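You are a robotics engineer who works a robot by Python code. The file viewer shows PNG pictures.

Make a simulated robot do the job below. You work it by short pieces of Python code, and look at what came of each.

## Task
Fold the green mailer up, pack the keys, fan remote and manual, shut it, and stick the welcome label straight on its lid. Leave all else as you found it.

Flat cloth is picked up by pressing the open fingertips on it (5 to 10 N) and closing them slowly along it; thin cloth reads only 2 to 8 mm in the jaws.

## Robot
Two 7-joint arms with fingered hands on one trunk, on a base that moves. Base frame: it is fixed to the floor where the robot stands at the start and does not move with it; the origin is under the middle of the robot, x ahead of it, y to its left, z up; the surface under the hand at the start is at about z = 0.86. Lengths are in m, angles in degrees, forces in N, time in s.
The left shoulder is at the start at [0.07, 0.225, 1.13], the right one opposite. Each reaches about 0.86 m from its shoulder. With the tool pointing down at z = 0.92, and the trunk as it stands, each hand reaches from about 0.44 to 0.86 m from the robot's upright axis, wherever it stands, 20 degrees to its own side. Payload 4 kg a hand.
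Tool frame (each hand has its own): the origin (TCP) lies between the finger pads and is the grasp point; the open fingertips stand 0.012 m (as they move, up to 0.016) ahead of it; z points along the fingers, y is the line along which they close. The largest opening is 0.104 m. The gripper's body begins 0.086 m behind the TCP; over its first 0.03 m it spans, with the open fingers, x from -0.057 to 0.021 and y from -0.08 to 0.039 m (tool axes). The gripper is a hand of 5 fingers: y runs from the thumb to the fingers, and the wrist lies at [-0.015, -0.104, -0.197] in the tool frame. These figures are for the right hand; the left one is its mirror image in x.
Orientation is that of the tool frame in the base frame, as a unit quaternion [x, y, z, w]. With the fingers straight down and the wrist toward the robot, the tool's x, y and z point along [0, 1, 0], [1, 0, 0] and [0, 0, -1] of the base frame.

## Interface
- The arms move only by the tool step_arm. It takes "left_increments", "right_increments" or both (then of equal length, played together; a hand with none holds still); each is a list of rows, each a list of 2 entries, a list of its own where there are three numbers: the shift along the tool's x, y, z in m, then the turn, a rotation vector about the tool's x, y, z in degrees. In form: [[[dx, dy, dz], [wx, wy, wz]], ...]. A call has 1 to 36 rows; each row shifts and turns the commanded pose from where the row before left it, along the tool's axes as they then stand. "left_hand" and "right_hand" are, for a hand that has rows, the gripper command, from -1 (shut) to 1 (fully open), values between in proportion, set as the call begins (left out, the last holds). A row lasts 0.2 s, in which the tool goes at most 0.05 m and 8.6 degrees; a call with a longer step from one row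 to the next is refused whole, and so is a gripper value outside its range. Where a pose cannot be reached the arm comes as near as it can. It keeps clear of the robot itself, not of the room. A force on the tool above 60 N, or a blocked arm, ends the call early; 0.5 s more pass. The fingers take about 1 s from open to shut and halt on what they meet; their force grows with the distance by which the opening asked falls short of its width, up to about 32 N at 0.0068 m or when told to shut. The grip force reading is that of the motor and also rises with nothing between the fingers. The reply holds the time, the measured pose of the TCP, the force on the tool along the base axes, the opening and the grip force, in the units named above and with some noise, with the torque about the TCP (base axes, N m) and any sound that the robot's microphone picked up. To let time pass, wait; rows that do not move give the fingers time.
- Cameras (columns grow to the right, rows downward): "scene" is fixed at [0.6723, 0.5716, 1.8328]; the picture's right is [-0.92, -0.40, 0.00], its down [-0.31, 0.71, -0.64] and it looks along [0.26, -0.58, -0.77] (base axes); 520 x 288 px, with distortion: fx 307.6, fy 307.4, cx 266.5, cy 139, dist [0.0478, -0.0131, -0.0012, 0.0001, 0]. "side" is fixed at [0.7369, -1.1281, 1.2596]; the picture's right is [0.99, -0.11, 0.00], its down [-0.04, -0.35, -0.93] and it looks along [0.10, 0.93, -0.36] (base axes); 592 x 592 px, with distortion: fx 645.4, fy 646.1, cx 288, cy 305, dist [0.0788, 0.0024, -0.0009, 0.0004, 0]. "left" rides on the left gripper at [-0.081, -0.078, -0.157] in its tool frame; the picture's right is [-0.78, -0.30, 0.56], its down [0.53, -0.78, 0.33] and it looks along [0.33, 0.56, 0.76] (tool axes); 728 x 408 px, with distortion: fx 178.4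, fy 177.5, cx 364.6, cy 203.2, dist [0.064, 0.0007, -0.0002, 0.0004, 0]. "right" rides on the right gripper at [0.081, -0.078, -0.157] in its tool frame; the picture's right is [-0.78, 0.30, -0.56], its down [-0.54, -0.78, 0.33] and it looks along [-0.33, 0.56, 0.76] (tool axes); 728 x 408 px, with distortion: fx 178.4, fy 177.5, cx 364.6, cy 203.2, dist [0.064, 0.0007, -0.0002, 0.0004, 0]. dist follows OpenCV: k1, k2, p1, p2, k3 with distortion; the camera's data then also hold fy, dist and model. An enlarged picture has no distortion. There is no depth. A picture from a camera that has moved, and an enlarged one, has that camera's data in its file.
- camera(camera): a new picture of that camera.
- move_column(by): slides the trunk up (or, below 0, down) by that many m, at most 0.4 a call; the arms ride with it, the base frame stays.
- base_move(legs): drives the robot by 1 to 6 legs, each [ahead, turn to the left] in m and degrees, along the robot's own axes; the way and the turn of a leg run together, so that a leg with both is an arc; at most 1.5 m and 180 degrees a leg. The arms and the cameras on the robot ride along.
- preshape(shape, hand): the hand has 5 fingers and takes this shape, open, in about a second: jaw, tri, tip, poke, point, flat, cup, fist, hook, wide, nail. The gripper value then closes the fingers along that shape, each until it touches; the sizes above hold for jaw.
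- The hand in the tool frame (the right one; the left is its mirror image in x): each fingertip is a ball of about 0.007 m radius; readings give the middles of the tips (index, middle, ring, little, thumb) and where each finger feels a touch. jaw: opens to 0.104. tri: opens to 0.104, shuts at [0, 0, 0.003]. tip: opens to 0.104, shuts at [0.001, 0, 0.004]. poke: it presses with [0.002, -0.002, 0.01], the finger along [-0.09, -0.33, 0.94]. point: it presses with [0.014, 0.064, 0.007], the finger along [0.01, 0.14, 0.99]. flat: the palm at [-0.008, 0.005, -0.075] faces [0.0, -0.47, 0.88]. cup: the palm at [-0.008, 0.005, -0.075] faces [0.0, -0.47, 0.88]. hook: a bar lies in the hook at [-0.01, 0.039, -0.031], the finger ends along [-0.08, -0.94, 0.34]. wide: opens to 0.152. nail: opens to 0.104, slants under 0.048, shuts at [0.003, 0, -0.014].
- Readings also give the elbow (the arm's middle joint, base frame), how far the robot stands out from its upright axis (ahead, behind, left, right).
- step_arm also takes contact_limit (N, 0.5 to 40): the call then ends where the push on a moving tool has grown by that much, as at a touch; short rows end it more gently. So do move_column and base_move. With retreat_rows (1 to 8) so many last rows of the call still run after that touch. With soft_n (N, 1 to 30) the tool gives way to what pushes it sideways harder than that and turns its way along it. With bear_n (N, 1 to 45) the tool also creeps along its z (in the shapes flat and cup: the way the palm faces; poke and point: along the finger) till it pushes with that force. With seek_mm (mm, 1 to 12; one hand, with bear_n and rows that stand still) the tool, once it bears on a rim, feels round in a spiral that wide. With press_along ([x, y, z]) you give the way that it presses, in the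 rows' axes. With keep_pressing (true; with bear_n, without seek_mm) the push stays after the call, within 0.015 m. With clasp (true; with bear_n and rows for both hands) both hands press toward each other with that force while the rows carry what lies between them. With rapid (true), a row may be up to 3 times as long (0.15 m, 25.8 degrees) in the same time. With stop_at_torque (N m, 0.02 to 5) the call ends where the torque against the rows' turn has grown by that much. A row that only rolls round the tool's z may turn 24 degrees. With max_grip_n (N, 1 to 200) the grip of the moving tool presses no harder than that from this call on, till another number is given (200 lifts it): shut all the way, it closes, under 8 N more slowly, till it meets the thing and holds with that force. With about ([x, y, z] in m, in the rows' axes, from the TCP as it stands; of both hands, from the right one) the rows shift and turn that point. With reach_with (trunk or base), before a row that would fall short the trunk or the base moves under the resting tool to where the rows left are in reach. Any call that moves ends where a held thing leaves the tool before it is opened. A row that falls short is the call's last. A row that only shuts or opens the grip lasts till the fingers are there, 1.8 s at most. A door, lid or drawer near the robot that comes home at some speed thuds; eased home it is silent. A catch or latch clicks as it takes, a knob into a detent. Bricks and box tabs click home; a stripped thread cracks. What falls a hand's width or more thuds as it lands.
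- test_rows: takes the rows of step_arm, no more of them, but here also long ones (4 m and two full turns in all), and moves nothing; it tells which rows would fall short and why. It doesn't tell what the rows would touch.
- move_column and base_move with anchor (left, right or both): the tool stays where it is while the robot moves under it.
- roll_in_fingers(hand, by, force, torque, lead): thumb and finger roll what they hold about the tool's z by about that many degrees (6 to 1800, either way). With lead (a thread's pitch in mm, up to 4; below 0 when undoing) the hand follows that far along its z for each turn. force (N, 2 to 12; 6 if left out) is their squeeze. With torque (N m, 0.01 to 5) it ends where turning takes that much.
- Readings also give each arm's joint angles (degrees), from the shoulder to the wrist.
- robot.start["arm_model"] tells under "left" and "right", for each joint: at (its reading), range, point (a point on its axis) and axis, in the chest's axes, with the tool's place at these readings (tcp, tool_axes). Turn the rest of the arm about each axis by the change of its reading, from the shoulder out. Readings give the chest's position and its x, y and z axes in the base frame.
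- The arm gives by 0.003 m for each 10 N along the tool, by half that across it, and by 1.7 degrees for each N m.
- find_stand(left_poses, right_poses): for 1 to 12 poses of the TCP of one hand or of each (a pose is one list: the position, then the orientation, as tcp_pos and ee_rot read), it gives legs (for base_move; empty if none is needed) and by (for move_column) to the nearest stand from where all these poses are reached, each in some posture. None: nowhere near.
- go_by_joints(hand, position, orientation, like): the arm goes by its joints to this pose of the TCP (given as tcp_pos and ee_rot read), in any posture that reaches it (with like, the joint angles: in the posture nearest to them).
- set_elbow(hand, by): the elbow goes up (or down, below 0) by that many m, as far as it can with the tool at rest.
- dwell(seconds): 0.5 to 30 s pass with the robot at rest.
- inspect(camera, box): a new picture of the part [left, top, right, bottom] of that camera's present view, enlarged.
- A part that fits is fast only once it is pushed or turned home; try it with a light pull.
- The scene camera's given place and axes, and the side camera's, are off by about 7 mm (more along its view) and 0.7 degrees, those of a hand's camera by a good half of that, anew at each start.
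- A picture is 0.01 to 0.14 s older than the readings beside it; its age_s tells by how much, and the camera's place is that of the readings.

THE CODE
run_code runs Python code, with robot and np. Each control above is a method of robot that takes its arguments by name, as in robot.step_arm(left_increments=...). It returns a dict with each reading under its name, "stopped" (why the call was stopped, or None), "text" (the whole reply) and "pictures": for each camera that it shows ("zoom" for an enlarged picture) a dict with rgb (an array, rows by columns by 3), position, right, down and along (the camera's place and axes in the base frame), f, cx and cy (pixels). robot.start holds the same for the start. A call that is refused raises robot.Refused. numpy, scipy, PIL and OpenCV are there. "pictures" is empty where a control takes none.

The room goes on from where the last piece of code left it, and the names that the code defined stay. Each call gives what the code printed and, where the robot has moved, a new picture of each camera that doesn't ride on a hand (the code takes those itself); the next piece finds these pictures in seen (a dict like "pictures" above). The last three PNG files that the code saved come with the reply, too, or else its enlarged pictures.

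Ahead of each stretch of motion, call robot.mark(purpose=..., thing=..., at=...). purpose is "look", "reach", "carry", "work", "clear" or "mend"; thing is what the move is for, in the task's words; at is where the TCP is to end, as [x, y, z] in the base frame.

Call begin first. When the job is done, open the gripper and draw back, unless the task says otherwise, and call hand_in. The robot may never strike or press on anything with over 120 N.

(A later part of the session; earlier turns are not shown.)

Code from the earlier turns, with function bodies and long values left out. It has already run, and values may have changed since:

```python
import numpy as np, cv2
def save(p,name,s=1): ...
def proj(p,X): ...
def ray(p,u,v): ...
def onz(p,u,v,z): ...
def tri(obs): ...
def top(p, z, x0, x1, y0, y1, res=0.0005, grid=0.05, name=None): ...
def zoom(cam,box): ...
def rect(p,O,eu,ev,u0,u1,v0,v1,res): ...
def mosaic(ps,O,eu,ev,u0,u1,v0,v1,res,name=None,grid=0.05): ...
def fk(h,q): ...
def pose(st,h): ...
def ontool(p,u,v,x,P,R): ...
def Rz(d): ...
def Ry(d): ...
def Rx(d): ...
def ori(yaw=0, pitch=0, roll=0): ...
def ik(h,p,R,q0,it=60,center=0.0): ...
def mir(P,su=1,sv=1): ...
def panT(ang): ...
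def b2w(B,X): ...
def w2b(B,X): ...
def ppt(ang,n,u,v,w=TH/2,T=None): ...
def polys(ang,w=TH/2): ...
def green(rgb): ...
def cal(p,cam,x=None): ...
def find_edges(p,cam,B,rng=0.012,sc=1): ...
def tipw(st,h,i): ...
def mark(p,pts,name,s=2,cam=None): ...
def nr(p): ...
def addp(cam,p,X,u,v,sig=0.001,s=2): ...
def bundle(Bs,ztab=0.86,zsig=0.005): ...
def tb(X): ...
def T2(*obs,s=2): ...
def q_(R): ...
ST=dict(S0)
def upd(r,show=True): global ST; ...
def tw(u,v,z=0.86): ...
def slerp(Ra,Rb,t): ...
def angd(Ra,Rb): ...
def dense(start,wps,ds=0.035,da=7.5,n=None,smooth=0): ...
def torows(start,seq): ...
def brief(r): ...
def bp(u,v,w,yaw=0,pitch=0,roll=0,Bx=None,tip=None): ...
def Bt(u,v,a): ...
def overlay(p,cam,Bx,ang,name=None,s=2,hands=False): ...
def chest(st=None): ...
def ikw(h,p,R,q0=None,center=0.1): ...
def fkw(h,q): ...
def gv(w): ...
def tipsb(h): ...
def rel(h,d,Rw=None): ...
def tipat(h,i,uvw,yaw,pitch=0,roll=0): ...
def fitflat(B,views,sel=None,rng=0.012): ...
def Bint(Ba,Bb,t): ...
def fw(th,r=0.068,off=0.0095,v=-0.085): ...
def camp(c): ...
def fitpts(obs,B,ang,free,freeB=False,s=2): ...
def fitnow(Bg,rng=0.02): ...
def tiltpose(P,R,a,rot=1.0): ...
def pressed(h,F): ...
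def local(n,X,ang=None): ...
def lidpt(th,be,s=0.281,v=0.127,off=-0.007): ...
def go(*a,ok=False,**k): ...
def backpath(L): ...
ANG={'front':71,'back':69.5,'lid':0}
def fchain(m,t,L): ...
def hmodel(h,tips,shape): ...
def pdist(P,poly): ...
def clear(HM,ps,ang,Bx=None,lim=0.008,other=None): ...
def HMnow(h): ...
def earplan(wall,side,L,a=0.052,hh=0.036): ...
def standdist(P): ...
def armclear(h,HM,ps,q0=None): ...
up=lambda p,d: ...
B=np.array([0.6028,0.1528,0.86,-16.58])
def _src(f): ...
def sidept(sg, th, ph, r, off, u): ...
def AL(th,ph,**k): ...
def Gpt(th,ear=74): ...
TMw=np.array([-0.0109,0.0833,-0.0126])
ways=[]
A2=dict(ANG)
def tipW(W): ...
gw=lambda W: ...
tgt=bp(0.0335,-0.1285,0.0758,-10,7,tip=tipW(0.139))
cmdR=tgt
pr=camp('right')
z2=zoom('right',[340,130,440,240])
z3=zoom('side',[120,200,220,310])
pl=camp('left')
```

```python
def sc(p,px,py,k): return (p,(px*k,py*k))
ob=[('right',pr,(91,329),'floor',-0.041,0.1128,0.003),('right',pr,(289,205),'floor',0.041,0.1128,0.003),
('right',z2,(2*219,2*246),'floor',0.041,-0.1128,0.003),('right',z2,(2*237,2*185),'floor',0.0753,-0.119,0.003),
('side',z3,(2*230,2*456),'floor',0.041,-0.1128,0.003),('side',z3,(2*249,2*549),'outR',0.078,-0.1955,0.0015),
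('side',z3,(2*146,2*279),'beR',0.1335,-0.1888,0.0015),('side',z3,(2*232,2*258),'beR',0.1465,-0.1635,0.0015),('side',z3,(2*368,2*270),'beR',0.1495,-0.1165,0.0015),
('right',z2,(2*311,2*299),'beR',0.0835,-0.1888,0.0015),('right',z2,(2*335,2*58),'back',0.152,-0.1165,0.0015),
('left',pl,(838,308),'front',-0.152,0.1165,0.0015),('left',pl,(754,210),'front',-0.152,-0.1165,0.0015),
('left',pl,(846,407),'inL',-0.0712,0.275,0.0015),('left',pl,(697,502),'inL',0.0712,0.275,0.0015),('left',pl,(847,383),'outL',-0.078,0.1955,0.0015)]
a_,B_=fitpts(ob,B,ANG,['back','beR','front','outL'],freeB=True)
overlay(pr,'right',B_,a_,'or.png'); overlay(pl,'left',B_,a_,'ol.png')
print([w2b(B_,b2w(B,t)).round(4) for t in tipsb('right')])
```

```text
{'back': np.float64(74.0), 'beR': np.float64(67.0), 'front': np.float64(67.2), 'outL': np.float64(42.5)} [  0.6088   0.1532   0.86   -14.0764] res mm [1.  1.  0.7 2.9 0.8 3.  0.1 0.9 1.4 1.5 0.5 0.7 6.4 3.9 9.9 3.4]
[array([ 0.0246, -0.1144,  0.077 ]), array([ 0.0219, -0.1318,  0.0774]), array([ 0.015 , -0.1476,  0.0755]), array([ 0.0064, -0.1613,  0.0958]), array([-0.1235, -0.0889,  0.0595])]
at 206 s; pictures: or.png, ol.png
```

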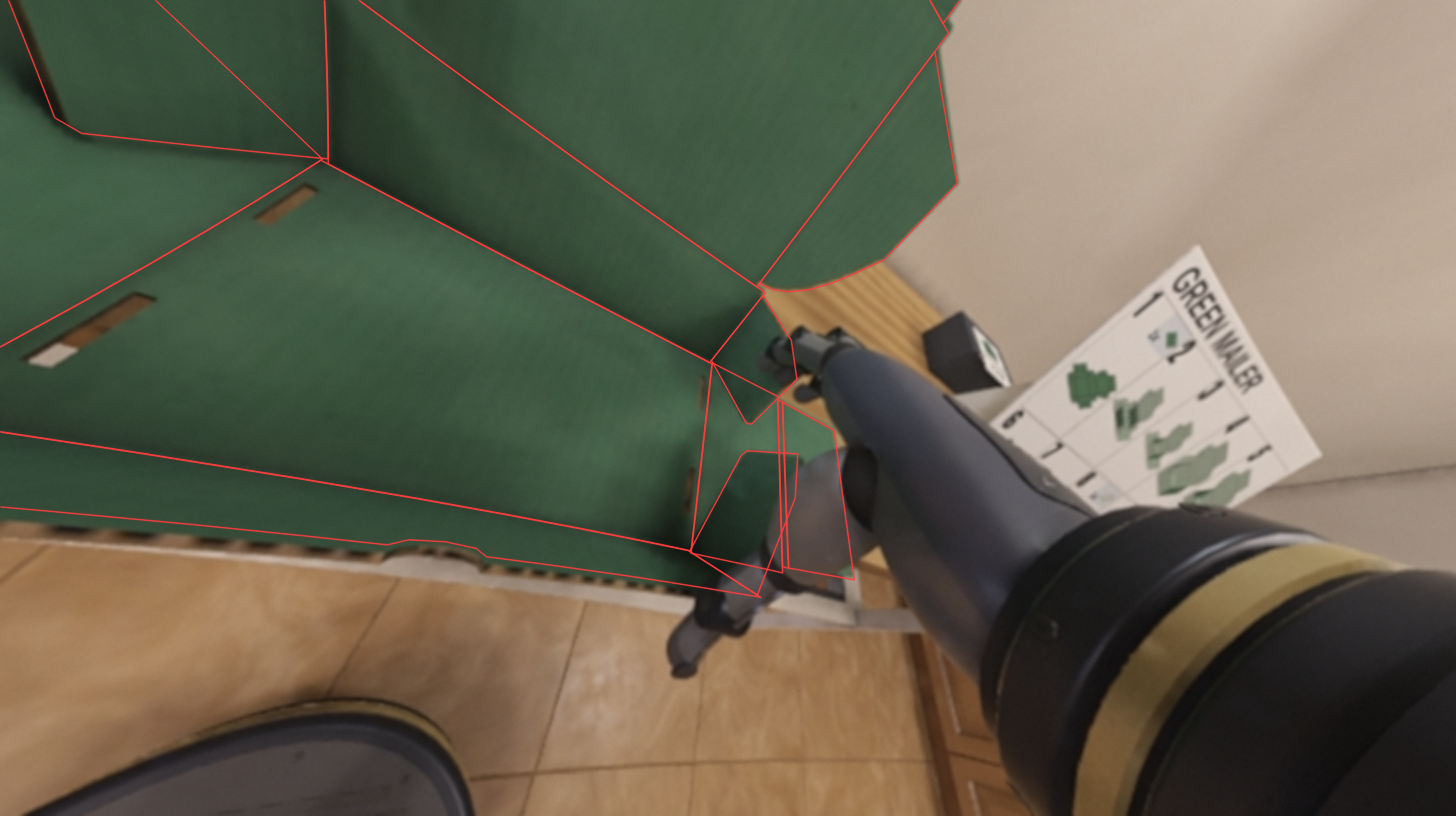

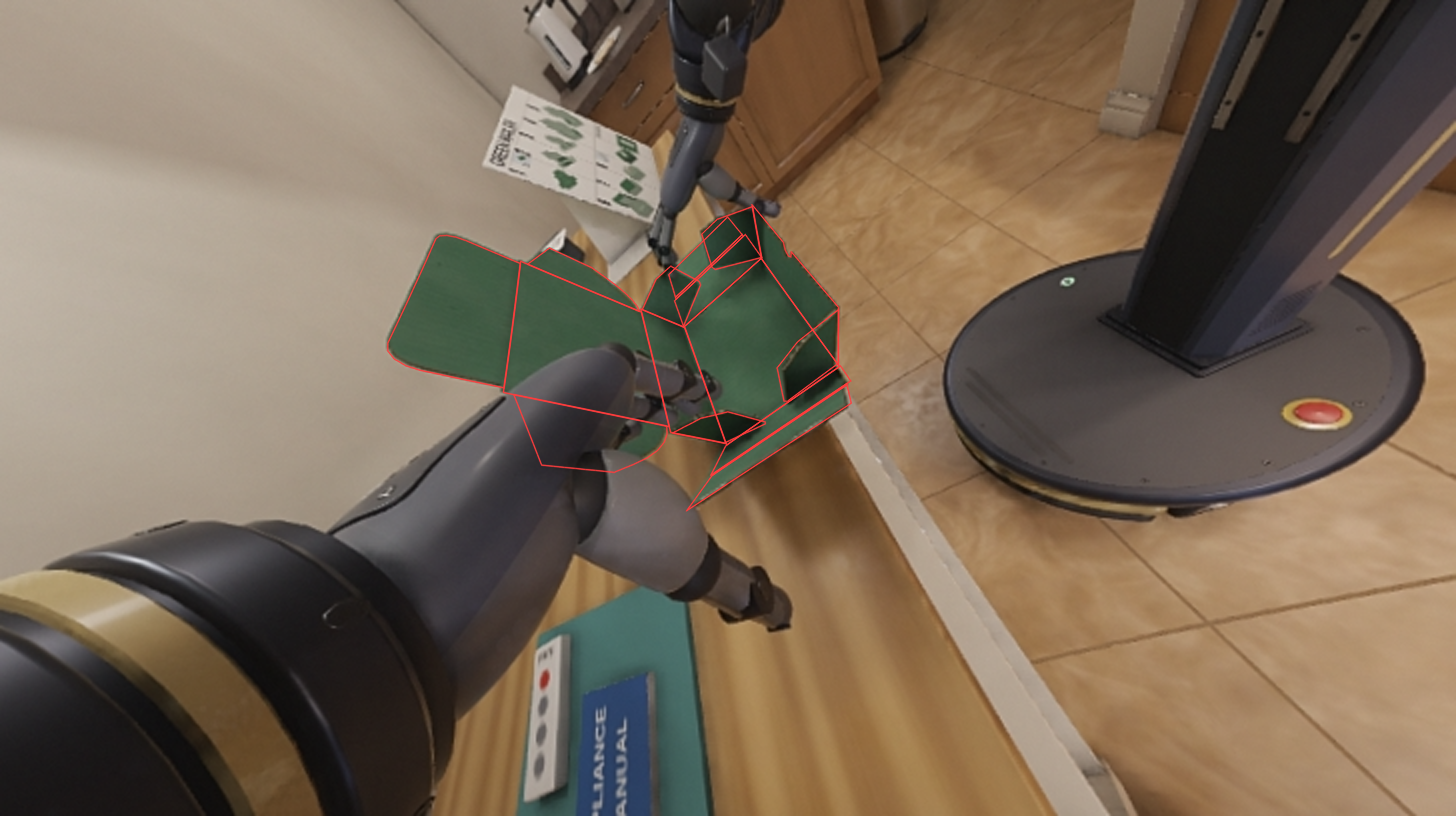

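```python
Bold=B.copy(); B=np.array(B_); ANG.update(back=74,beR=67,front=67,outL=42,beL=72)
def earpt(n,s,th=None,ea=None):
    a=dict(ANG); f=n[0]=='f'
    if th is not None: a['front' if f else 'back']=th
    if ea is not None: a[n]=ea
    h=np.interp(s,[0,0.047,0.0723],[0.1495,0.1465,0.1335])
    return np.array(ppt(a,n,-h if f else h,(0.1165+s)*(1 if n[-1]=='L' else -1)))
Ef,Eb=earpt('feR',0.040),earpt('beR',0.040); print(Ef,Eb)
mid=(Ef+Eb)/2
TIPmid=np.array([-0.0055,0,-0.001])
l1=rel('right',[0,0,0.022])
l1=bp(*w2b(B,l1[0]),-8,3)
hv=bp(mid[0],mid[1],mid[2]+0.007+0.014,2.5,-1,tip=TIPmid)
robot.mark(purpose='mend',thing='right ears of the green mailer',at=[float(x) for x in hv[0]])
r=go(right=[l1],ds=0.012,start={'right':cmdR})
r=go(right=[hv],ds=0.012,right_hand=gw(0.119),start={'right':l1}); cmdR=hv
print(ST['right_fingertips']); print(tipsb('right'))
pr=camp('right'); overlay(pr,'right',B,ANG,'or.png')
z2=zoom('right',[310,130,450,330]); save(z2,'z2.png')
z3=zoom('side',[120,200,220,310]); save(z3,'z3.png')
```

```text
[-0.0685 -0.1264  0.0812] [ 0.0607 -0.1321  0.0791]
t=207.2 stopped=None
   right joints allow a turn about the tool's z of: [10.0, -270.0]
   left jaw box [-0.0043  0.2594  0.169 ] F [-0.3 -0.3  0.9] w 0.099 g 0.0 q [ 62  64 -60 105 114 -73 -58]
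   right wide box [-0.0488 -0.1057  0.0818] F [-0.2  0.7  0.3] w 0.1384 g 0.1 q [  30   38  -55  137   10 -102   70]
t=208.6 stopped=None
   right joints allow a turn about the tool's z of: [30.0, -240.0]
   left jaw box [-0.0042  0.2593  0.169 ] F [ 0.6 -0.6 -0.2] w 0.099 g 0.1 q [ 62  64 -60 105 114 -73 -58]
   right wide box [-0.0036 -0.1232  0.1008] F [ 0.1  0.8 -0.4] w 0.118 g 0.0 q [ 36  43 -48 129  28 -92  56]
[[0.0061, 0.0641, -0.0008], [-0.0103, 0.0665, 0.0003], [-0.0277, 0.067, -0.004], [-0.0416, 0.0607, -0.0222], [-0.0004, -0.066, -0.0024]]
[[ 0.0601 -0.1139  0.1007]
 [ 0.0633 -0.1302  0.0996]
 [ 0.0647 -0.1475  0.1039]
 [ 0.0594 -0.1617  0.1222]
 [-0.0695 -0.127   0.1041]]
at 209 s; pictures: scene, side, or.png, z2.png, z3.png
```

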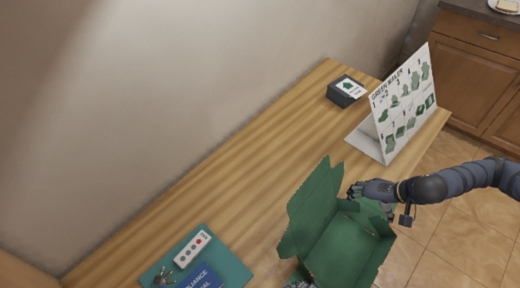

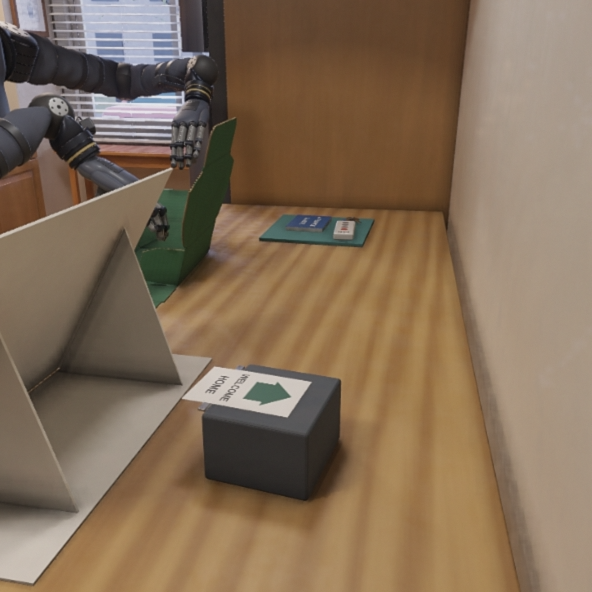

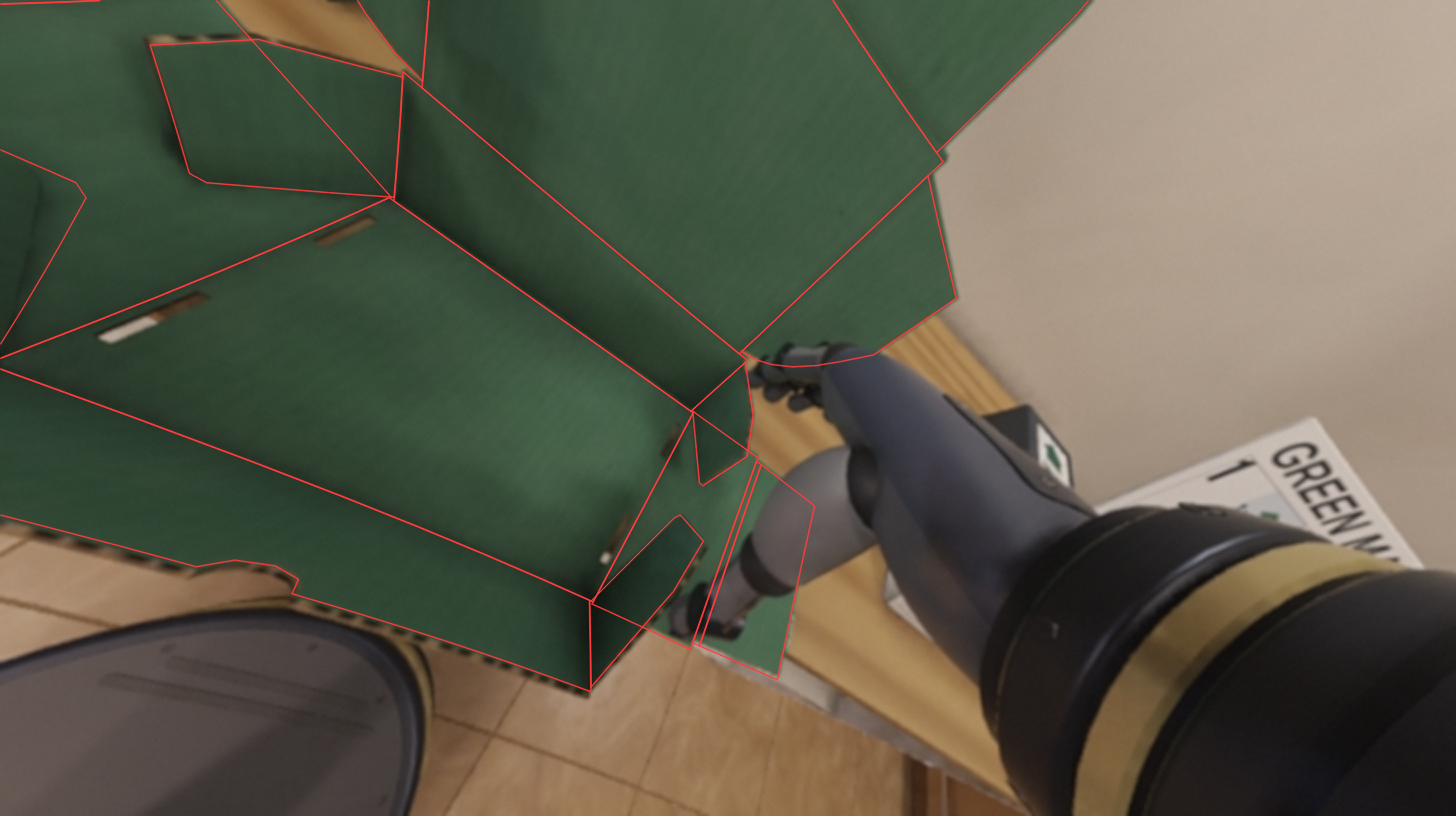

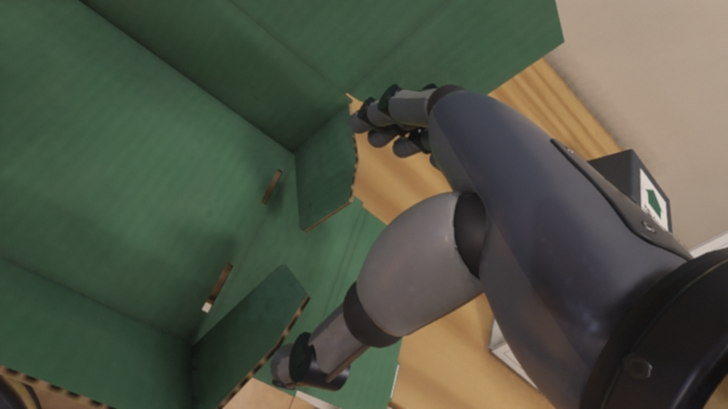

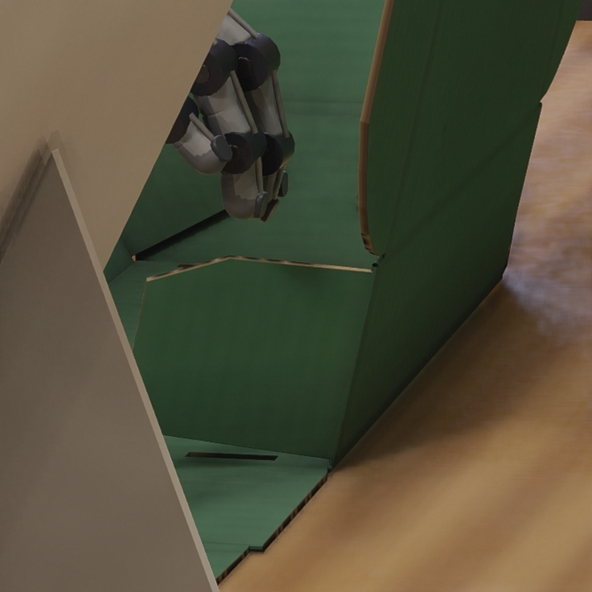

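```python
za=zoom('right',[310,260,380,330]); zb=zoom('right',[355,165,425,235])
T=tipsb('right')
P=[b2w(B,t) for t in T]+[b2w(B,t-np.array([0,0,d])) for t in (T[1],T[4]) for d in (0.014,0.0215)]
def ov2(p,cam,name,P,ang):
    overlay(p,cam,B,ang,name,s=1)
    from PIL import Image,ImageDraw
    im=Image.open(name).convert('RGB'); pp=dict(p); pp['rgb']=np.array(im)
    mark(pp,P,name,s=2,cam=cam)
ov2(za,'right','za.png',P,ANG); ov2(zb,'right','zb.png',P,ANG)
```

```text
at 209 s; pictures: za.png, zb.png
```

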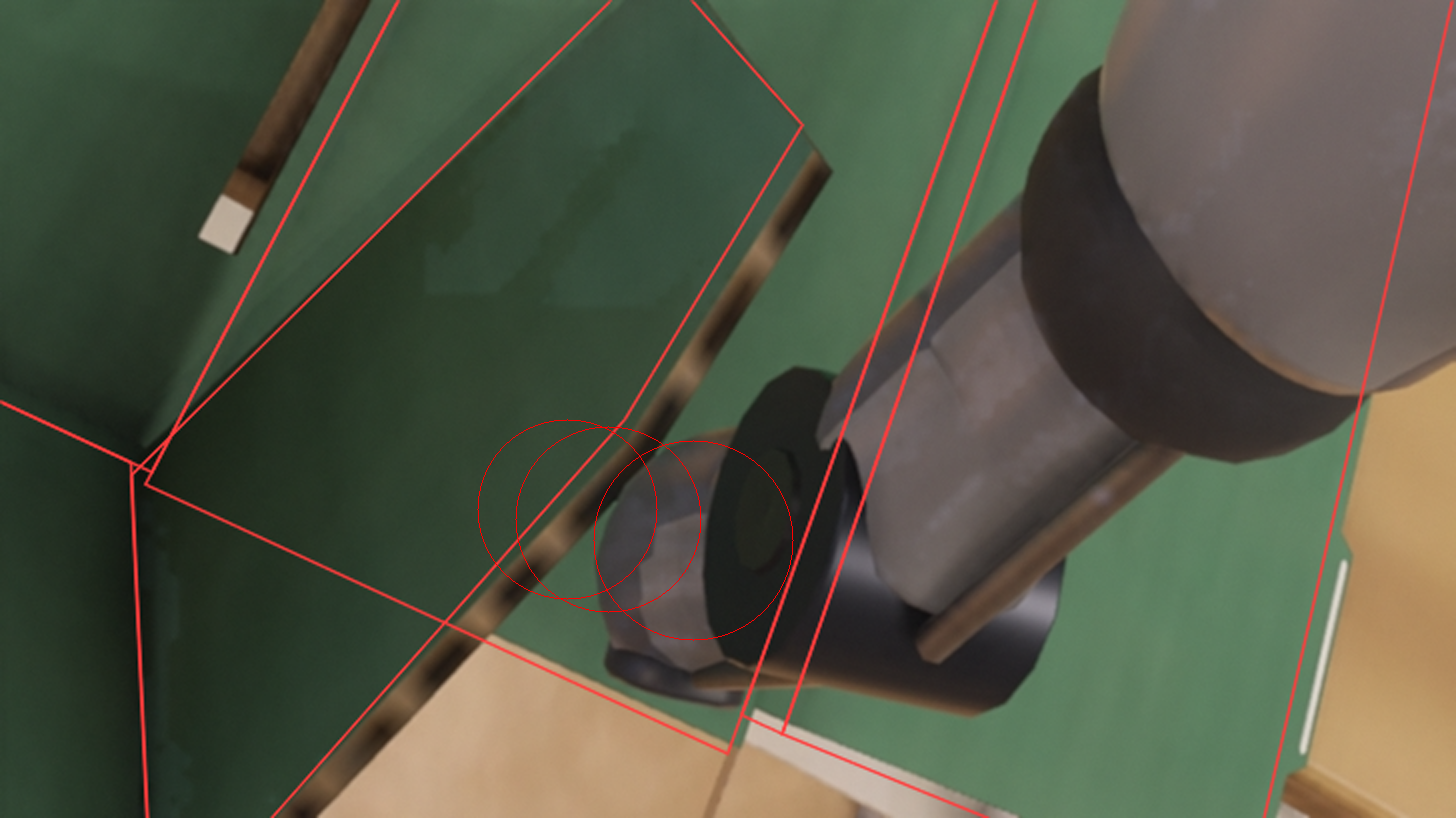

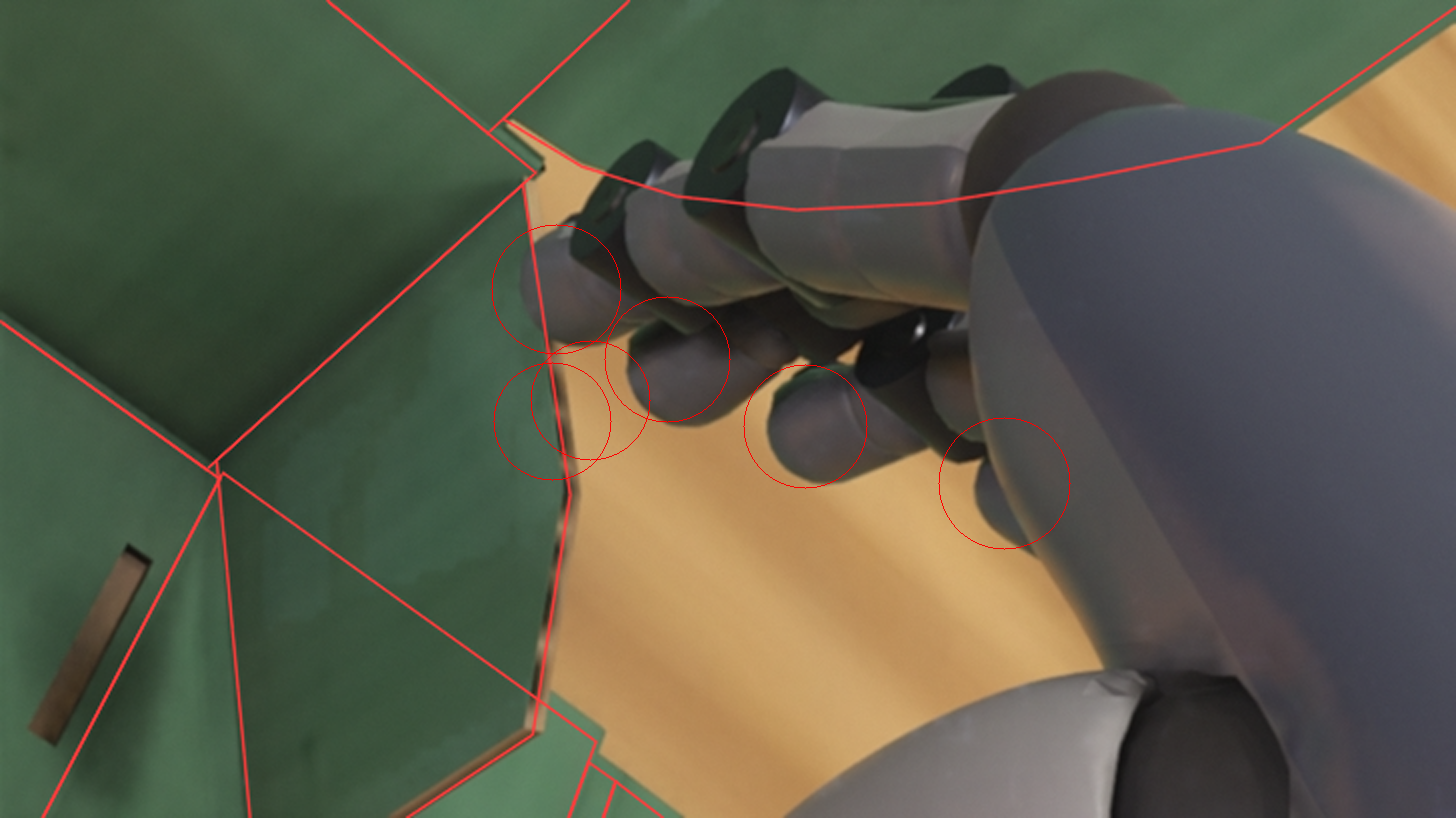

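```python
def hp(u,w,pt=0): return bp(u,-0.1234,w,2.5,pt)
robot.mark(purpose='work',thing='front and back walls of the green mailer',at=[float(x) for x in hp(0,0.081)[0]])
t1=hp(-0.0037,0.0845)
r=go(right=[t1],ds=0.005,still=2,start={'right':cmdR}); cmdR=t1
print(tipsb('right')[[1,4]])
tc=ST['right_touch']
if tc[1] is not None and tc[4] is not None:
    t2=hp(-0.0015,0.0835)
    r=go(right=[t2],ds=0.005,still=2,start={'right':cmdR},right_hand=gw(0.095)); cmdR=t2
    print(ST['right_fingertips']);print(tipsb('right')[[1,4]])
z2=zoom('right',[310,130,450,330]); save(z2,'z2.png')
z3=zoom('side',[120,200,220,310]); save(z3,'z3.png')
```

```text
t=210.0 stopped=None
   left_mean force: [-0.15, 0.22, -0.06]
   right_mean force: [-0.27, 0.25, 0.79]
   right_touch: [-, -, -, -, [0.0, -0.0646, 0.0041]]
   right joints allow a turn about the tool's z of: [30.0, -240.0]
   left jaw box [-0.0043  0.2594  0.169 ] F [ 0.5 -1.  -0.1] w 0.099 g 0.0 q [ 62  64 -60 105 114 -73 -58]
   right wide box [-0.0038 -0.1241  0.0861] F [-0.   0.4  0.7] w 0.1184 g 0.1 q [ 34  43 -49 129  25 -90  56]
[[ 0.0631 -0.1314  0.0858]
 [-0.0709 -0.1272  0.0877]]
at 210 s; pictures: scene, side, z2.png, z3.png
```

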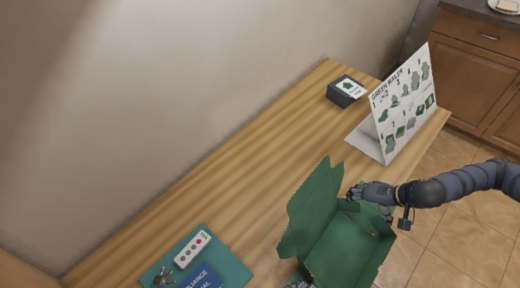

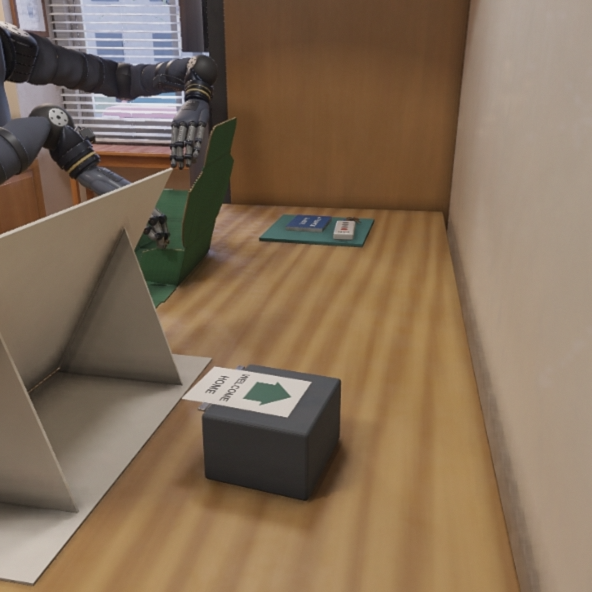

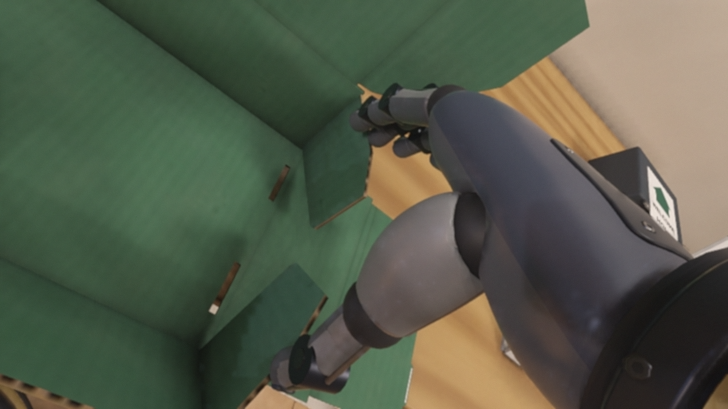

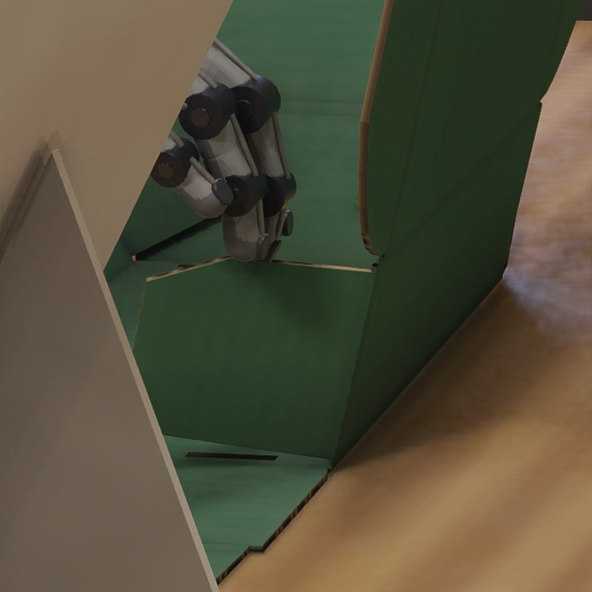

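```python
t1=hp(-0.0037,0.0815)
r=go(right=[t1],ds=0.005,start={'right':cmdR}); cmdR=t1
print(tipsb('right')[[1,4]])
t2=hp(-0.0015,0.0805)
r=go(right=[t2],ds=0.005,still=2,start={'right':cmdR},right_hand=gw(0.096)); cmdR=t2
print(ST['right_fingertips']);print(tipsb('right')[[1,4]])
z2=zoom('right',[310,130,450,330]); save(z2,'z2.png')
z3=zoom('side',[120,200,220,310]); save(z3,'z3.png')
```

```text
t=210.5 stopped=None
   right_touch: [-, [-0.0065, 0.0701, 0.0067], -, -, [-0.0006, -0.0652, 0.003]]
   right joints allow a turn about the tool's z of: [30.0, -240.0]
   left jaw box [-0.005   0.261   0.1701] F [0.6 0.7 0.7] w 0.099 g 0.0 q [ 62  64 -60 105 114 -73 -58]
   right wide box [-0.0031 -0.1237  0.0836] F [-0.5 -0.5  3.4] w 0.1193 g 0.1 q [ 34  43 -49 129  24 -90  56]
[[ 0.0639 -0.132   0.0842]
 [-0.0696 -0.1264  0.0859]]
t=211.8 stopped=stopped in row 3 (right hand): the held thing left the tool; the commanded pose is now the measured one
   left_mean force: [0.16, 0.01, -0.11]
   right_mean force: [0.35, -0.36, 7.06]
   right_touch: [-, [-0.0068, 0.0604, 0.011], -, -, -]
   right joints allow a turn about the tool's z of: [30.0, -240.0]
   stopped in row 3 (right hand): the held thing left the tool; the commanded pose is now the measured one
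   left jaw box [-0.0052  0.2609  0.1702] F [ 0.4 -0.6  0.4] w 0.099 g 0.0 q [ 62  64 -60 105 114 -73 -58]
   right wide box [ 0.0008 -0.1241  0.0861] F [-1.2 -0.5  4.8] w 0.095 g 0.1 q [ 34  43 -49 128  24 -89  56]
Traceback (most recent call last):
  File "code87", line 5, in <module>
    r=go(right=[t2],ds=0.005,still=2,start={'right':cmdR},right_hand=gw(0.096)); cmdR=t2
  File "code48", line 7, in go
    raise RuntimeError('stopped: %s'%r['stopped'])
RuntimeError: stopped: stopped in row 3 (right hand): the held thing left the tool; the commanded pose is now the measured one
at 212 s; pictures: scene, side
```

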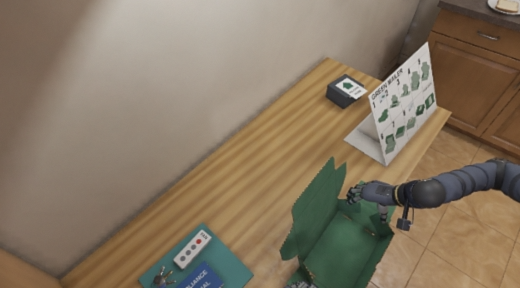

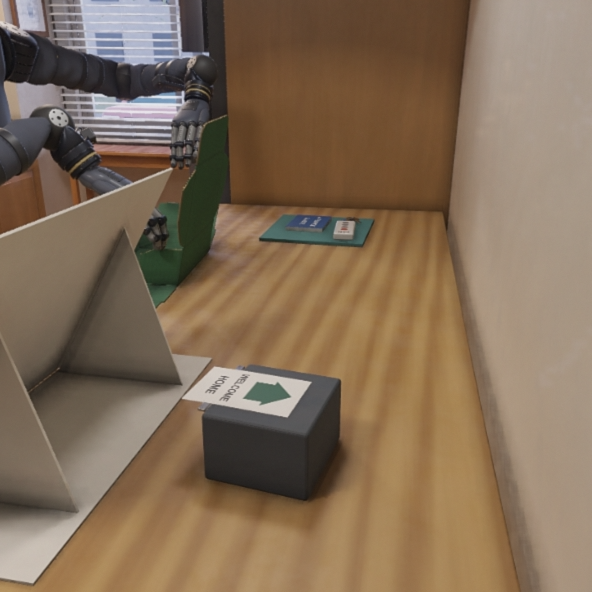

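```python
print(ST['right_fingertips']);print(tipsb('right')[[1,4]], ST['right_moment'])
pr=camp('right'); 
z2=zoom('right',[310,130,450,330]); save(z2,'z2.png')
z3=zoom('side',[120,200,220,310]); save(z3,'z3.png')
A2=dict(ANG); A2.update(front=77,back=80)
overlay(pr,'right',B,A2,'or.png')
```

```text
[[0.0064, 0.0553, 0.0049], [-0.0108, 0.0581, 0.0029], [-0.0279, 0.056, 0.0008], [-0.043, 0.0543, -0.0181], [0.0006, -0.0545, 0.0024]]
[[ 0.0594 -0.1324  0.0844]
 [-0.0536 -0.1258  0.0826]] [-0.07, -0.23, -0.04]
at 212 s; pictures: z2.png, z3.png, or.png
```

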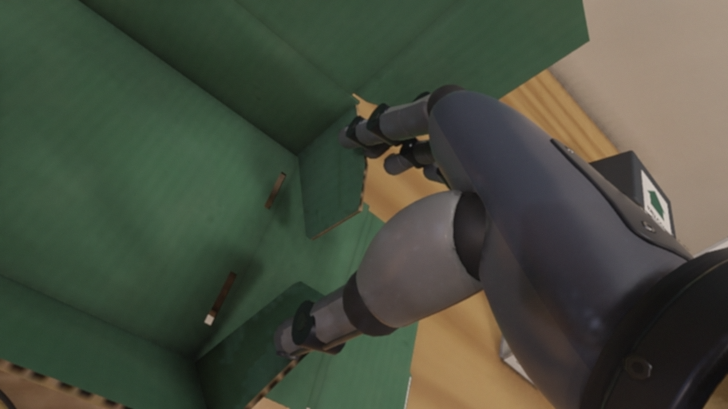

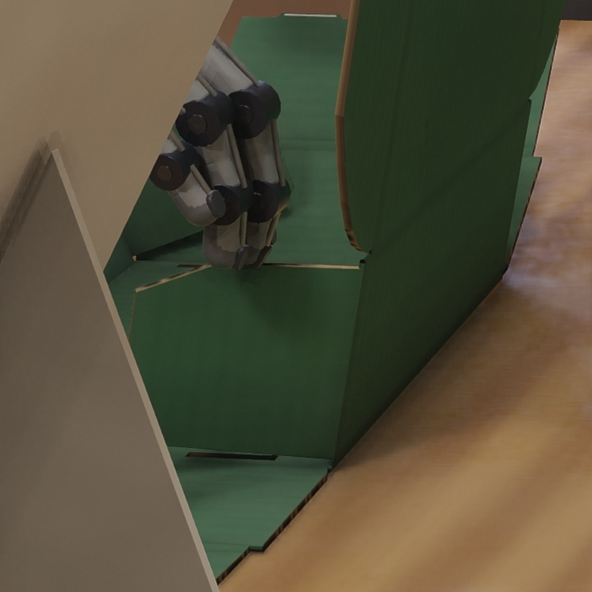

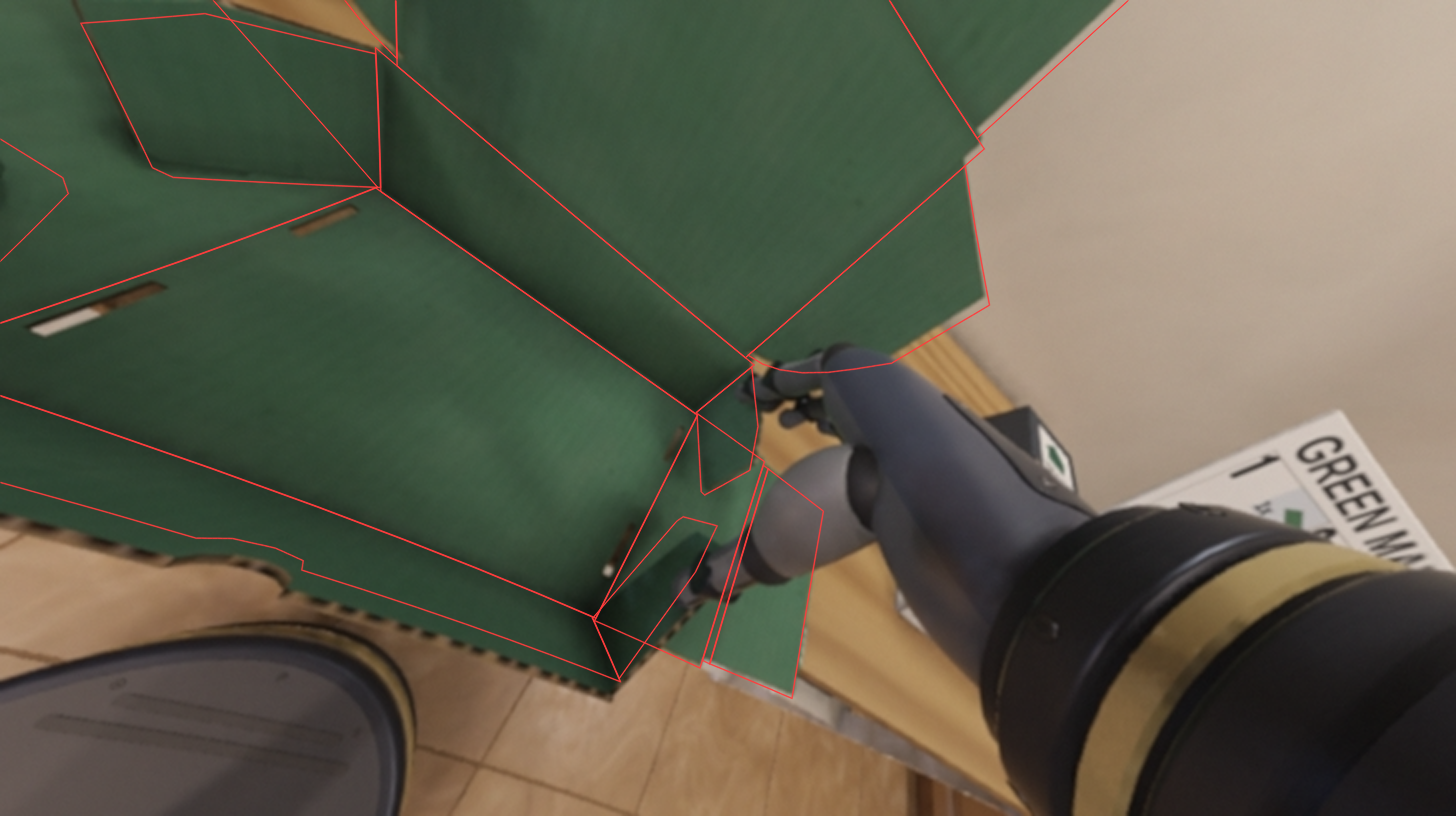

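```python
ANG.update(back=75,front=70,beR=66,feR=66)
def tipG(W):
    # groove between index and middle tips, right hand, wide
    y=(W+0.0135)/2
    z=np.interp(W,[0.095,0.119,0.138,0.152],[0.004,-0.0003,-0.0082,-0.0137])
    return np.array([-0.0022,y,z])
Eb=earpt('beR',0.040); print(Eb)
l1=bp(0.001,-0.122,0.104,1,-1)
hv=bp(Eb[0]+0.001,Eb[1],Eb[2]+0.005+0.012,-15,-3,tip=tipG(0.145))
robot.mark(purpose='mend',thing='back right ear of the green mailer',at=[float(x) for x in hv[0]])
r=go(right=[l1],ds=0.012)
r=go(right=[hv],ds=0.012,da=5,right_hand=gw(0.145),start={'right':l1}); cmdR=hv
print(ST['right_fingertips']); print(tipsb('right'))
pr=camp('right'); overlay(pr,'right',B,ANG,'or.png')
zb=zoom('right',[355,150,425,220])
T=tipsb('right'); g=(T[0]+T[1])/2
P=[b2w(B,t) for t in T]+[b2w(B,g-np.array([0,0,0.017]))]
ov2(zb,'right','zb.png',P,ANG)
z3=zoom('side',[120,200,220,310]); save(z3,'z3.png')
```

```text
[ 0.0597 -0.1328  0.0787]
t=212.9 stopped=None
   right joints allow a turn about the tool's z of: [30.0, -240.0]
   left jaw box [-0.0047  0.2611  0.17  ] F [-0.2 -0.8  0. ] w 0.099 g 0.1 q [ 62  64 -60 105 114 -73 -58]
   right wide box [ 0.0008 -0.1217  0.1021] F [ 0.1 -0.1  1. ] w 0.0952 g 0.0 q [ 36  41 -48 128  28 -94  56]
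t=214.2 stopped=None
   right joints allow a turn about the tool's z of: [10.0, -250.0]
   left jaw box [-0.0046  0.2612  0.1699] F [ 0.3  0.1 -0.2] w 0.099 g 0.1 q [ 62  64 -60 105 114 -73 -58]
   right wide box [-0.0162 -0.1084  0.088 ] F [ 0.4 -0.6 -0.2] w 0.1455 g 0.0 q [  35   34  -50  128   19 -108   70]
[[0.0056, 0.0785, -0.0108], [-0.0105, 0.0799, -0.01], [-0.0276, 0.0803, -0.0146], [-0.0447, 0.0745, -0.0352], [-0.0004, -0.0789, -0.012]]
[[ 0.0616 -0.1233  0.0938]
 [ 0.0587 -0.1392  0.0929]
 [ 0.055  -0.1559  0.0975]
 [ 0.0463 -0.1712  0.1185]
 [-0.0916 -0.0886  0.105 ]]
at 214 s; pictures: scene, side, or.png, zb.png, z3.png
```

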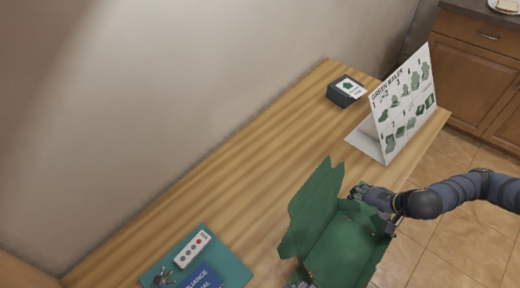

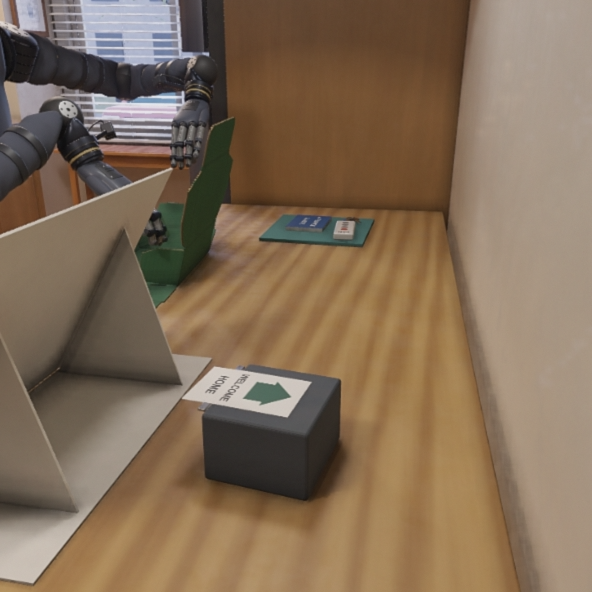

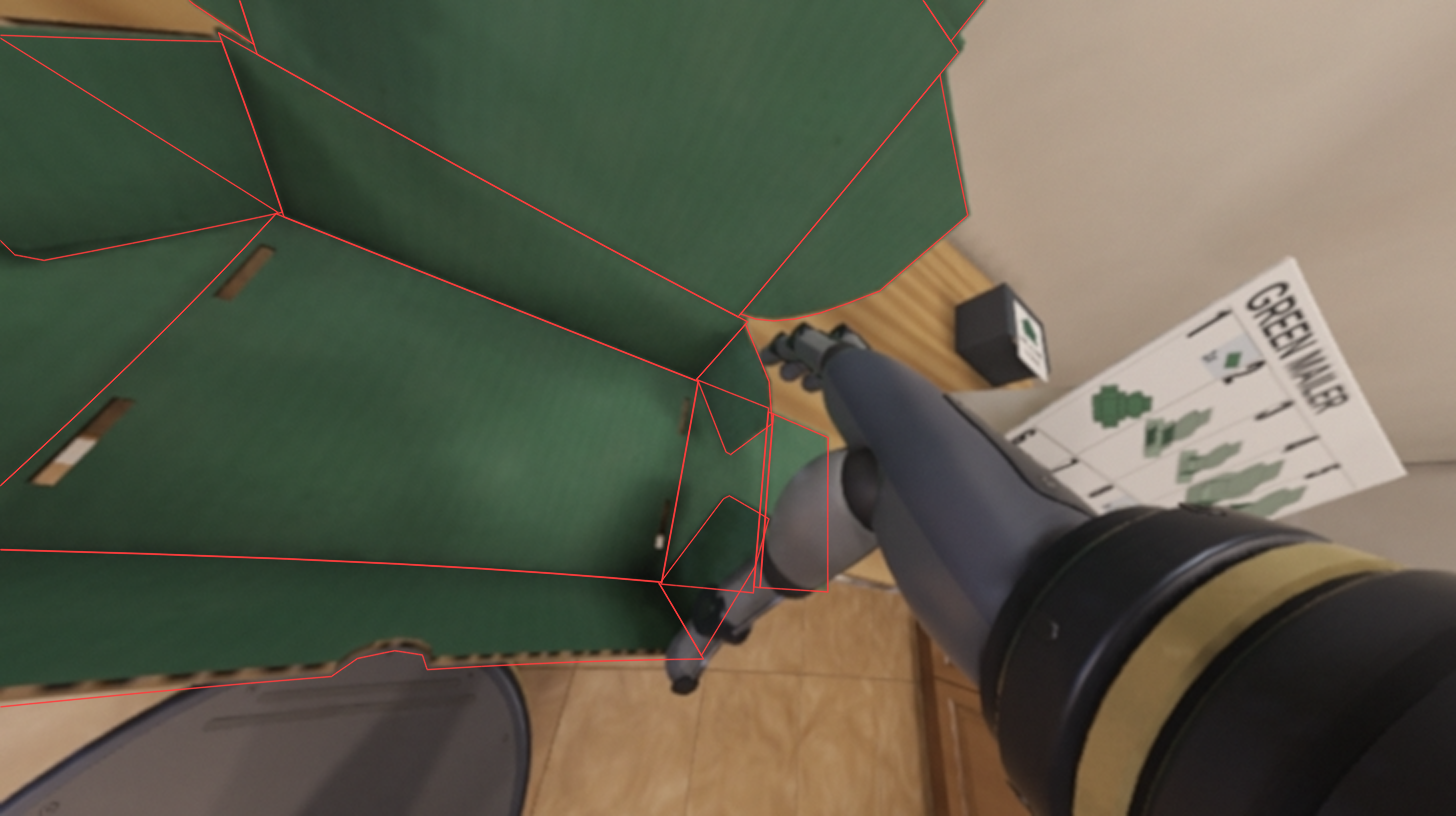

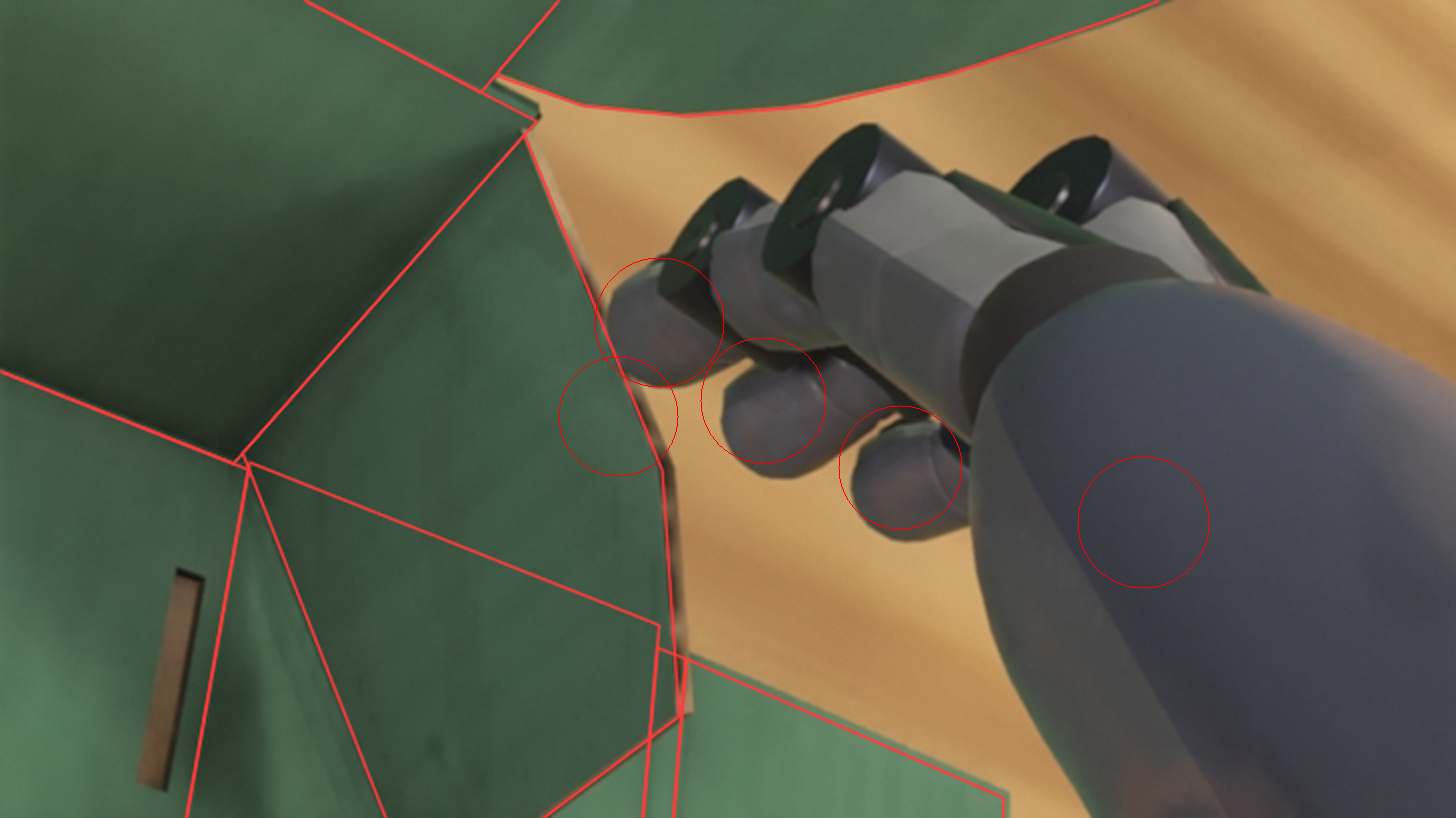

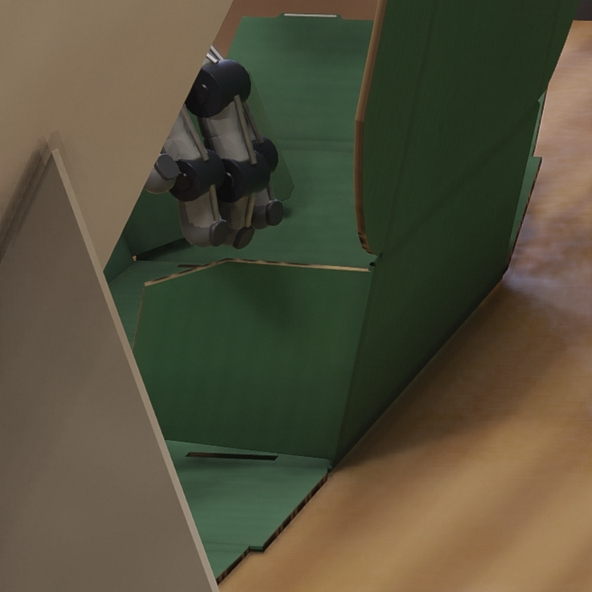

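```python
TG=np.array([-0.0024,0.0792,-0.0104])
ways=[]
for th,dz in [(75,0),(80,-0.001),(85,-0.002),(90,-0.0035),(90.5,-0.0065)]:
    G=earpt('beR',0.038,th); ways.append(bp(G[0]+0.0008,G[1]+0.0005,G[2]+0.005+dz,-15,np.interp(th,[75,90],[-3,-2]),tip=TG))
robot.mark(purpose='work',thing='back wall of the green mailer',at=[float(x) for x in ways[-1][0]])
r=go(right=ways,ds=0.004,da=2,still=2,start={'right':cmdR}); cmdR=ways[-1]
print(ST['right_fingertips'],ST['right_moment']); print(tipsb('right')); print(G)
A2=dict(ANG); A2.update(back=90,front=72)
pr=camp('right'); overlay(pr,'right',B,A2,'or.png')
z3=zoom('side',[120,200,220,310]); save(z3,'z3.png')
zb=zoom('right',[355,150,425,220]); save(zb,'zb.png')
```

```text
t=216.9 stopped=None
   left_mean force: [0.03, -0.1, -0.06]
   right_mean force: [-0.67, 0.22, 8.71]
   right_touch: [[0.0045, 0.0873, -0.0074], [-0.0071, 0.0772, -0.0071], -, -, -]
   right joints allow a turn about the tool's z of: [10.0, -260.0]
   left jaw box [-0.0056  0.2611  0.1701] F [ 0.7 -0.6 -0.6] w 0.099 g 0.0 q [ 62  64 -60 105 114 -73 -58]
   right wide box [-0.0349 -0.1066  0.065 ] F [-0.8  0.1  8.1] w 0.1459 g 0.0 q [  30   35  -54  130   12 -105   73]
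[[0.0063, 0.0811, -0.013], [-0.0118, 0.0791, -0.0096], [-0.0276, 0.0803, -0.0146], [-0.0447, 0.0745, -0.0352], [-0.0004, -0.0789, -0.012]] [-0.36, -0.67, 0.03]
[[ 0.0453 -0.1212  0.0765]
 [ 0.0388 -0.1381  0.073 ]
 [ 0.036  -0.1538  0.0779]
 [ 0.0264 -0.1691  0.0985]
 [-0.1111 -0.0871  0.0785]]
[ 0.0415 -0.132   0.0715]
at 217 s; pictures: scene, side, or.png, z3.png, zb.png
```

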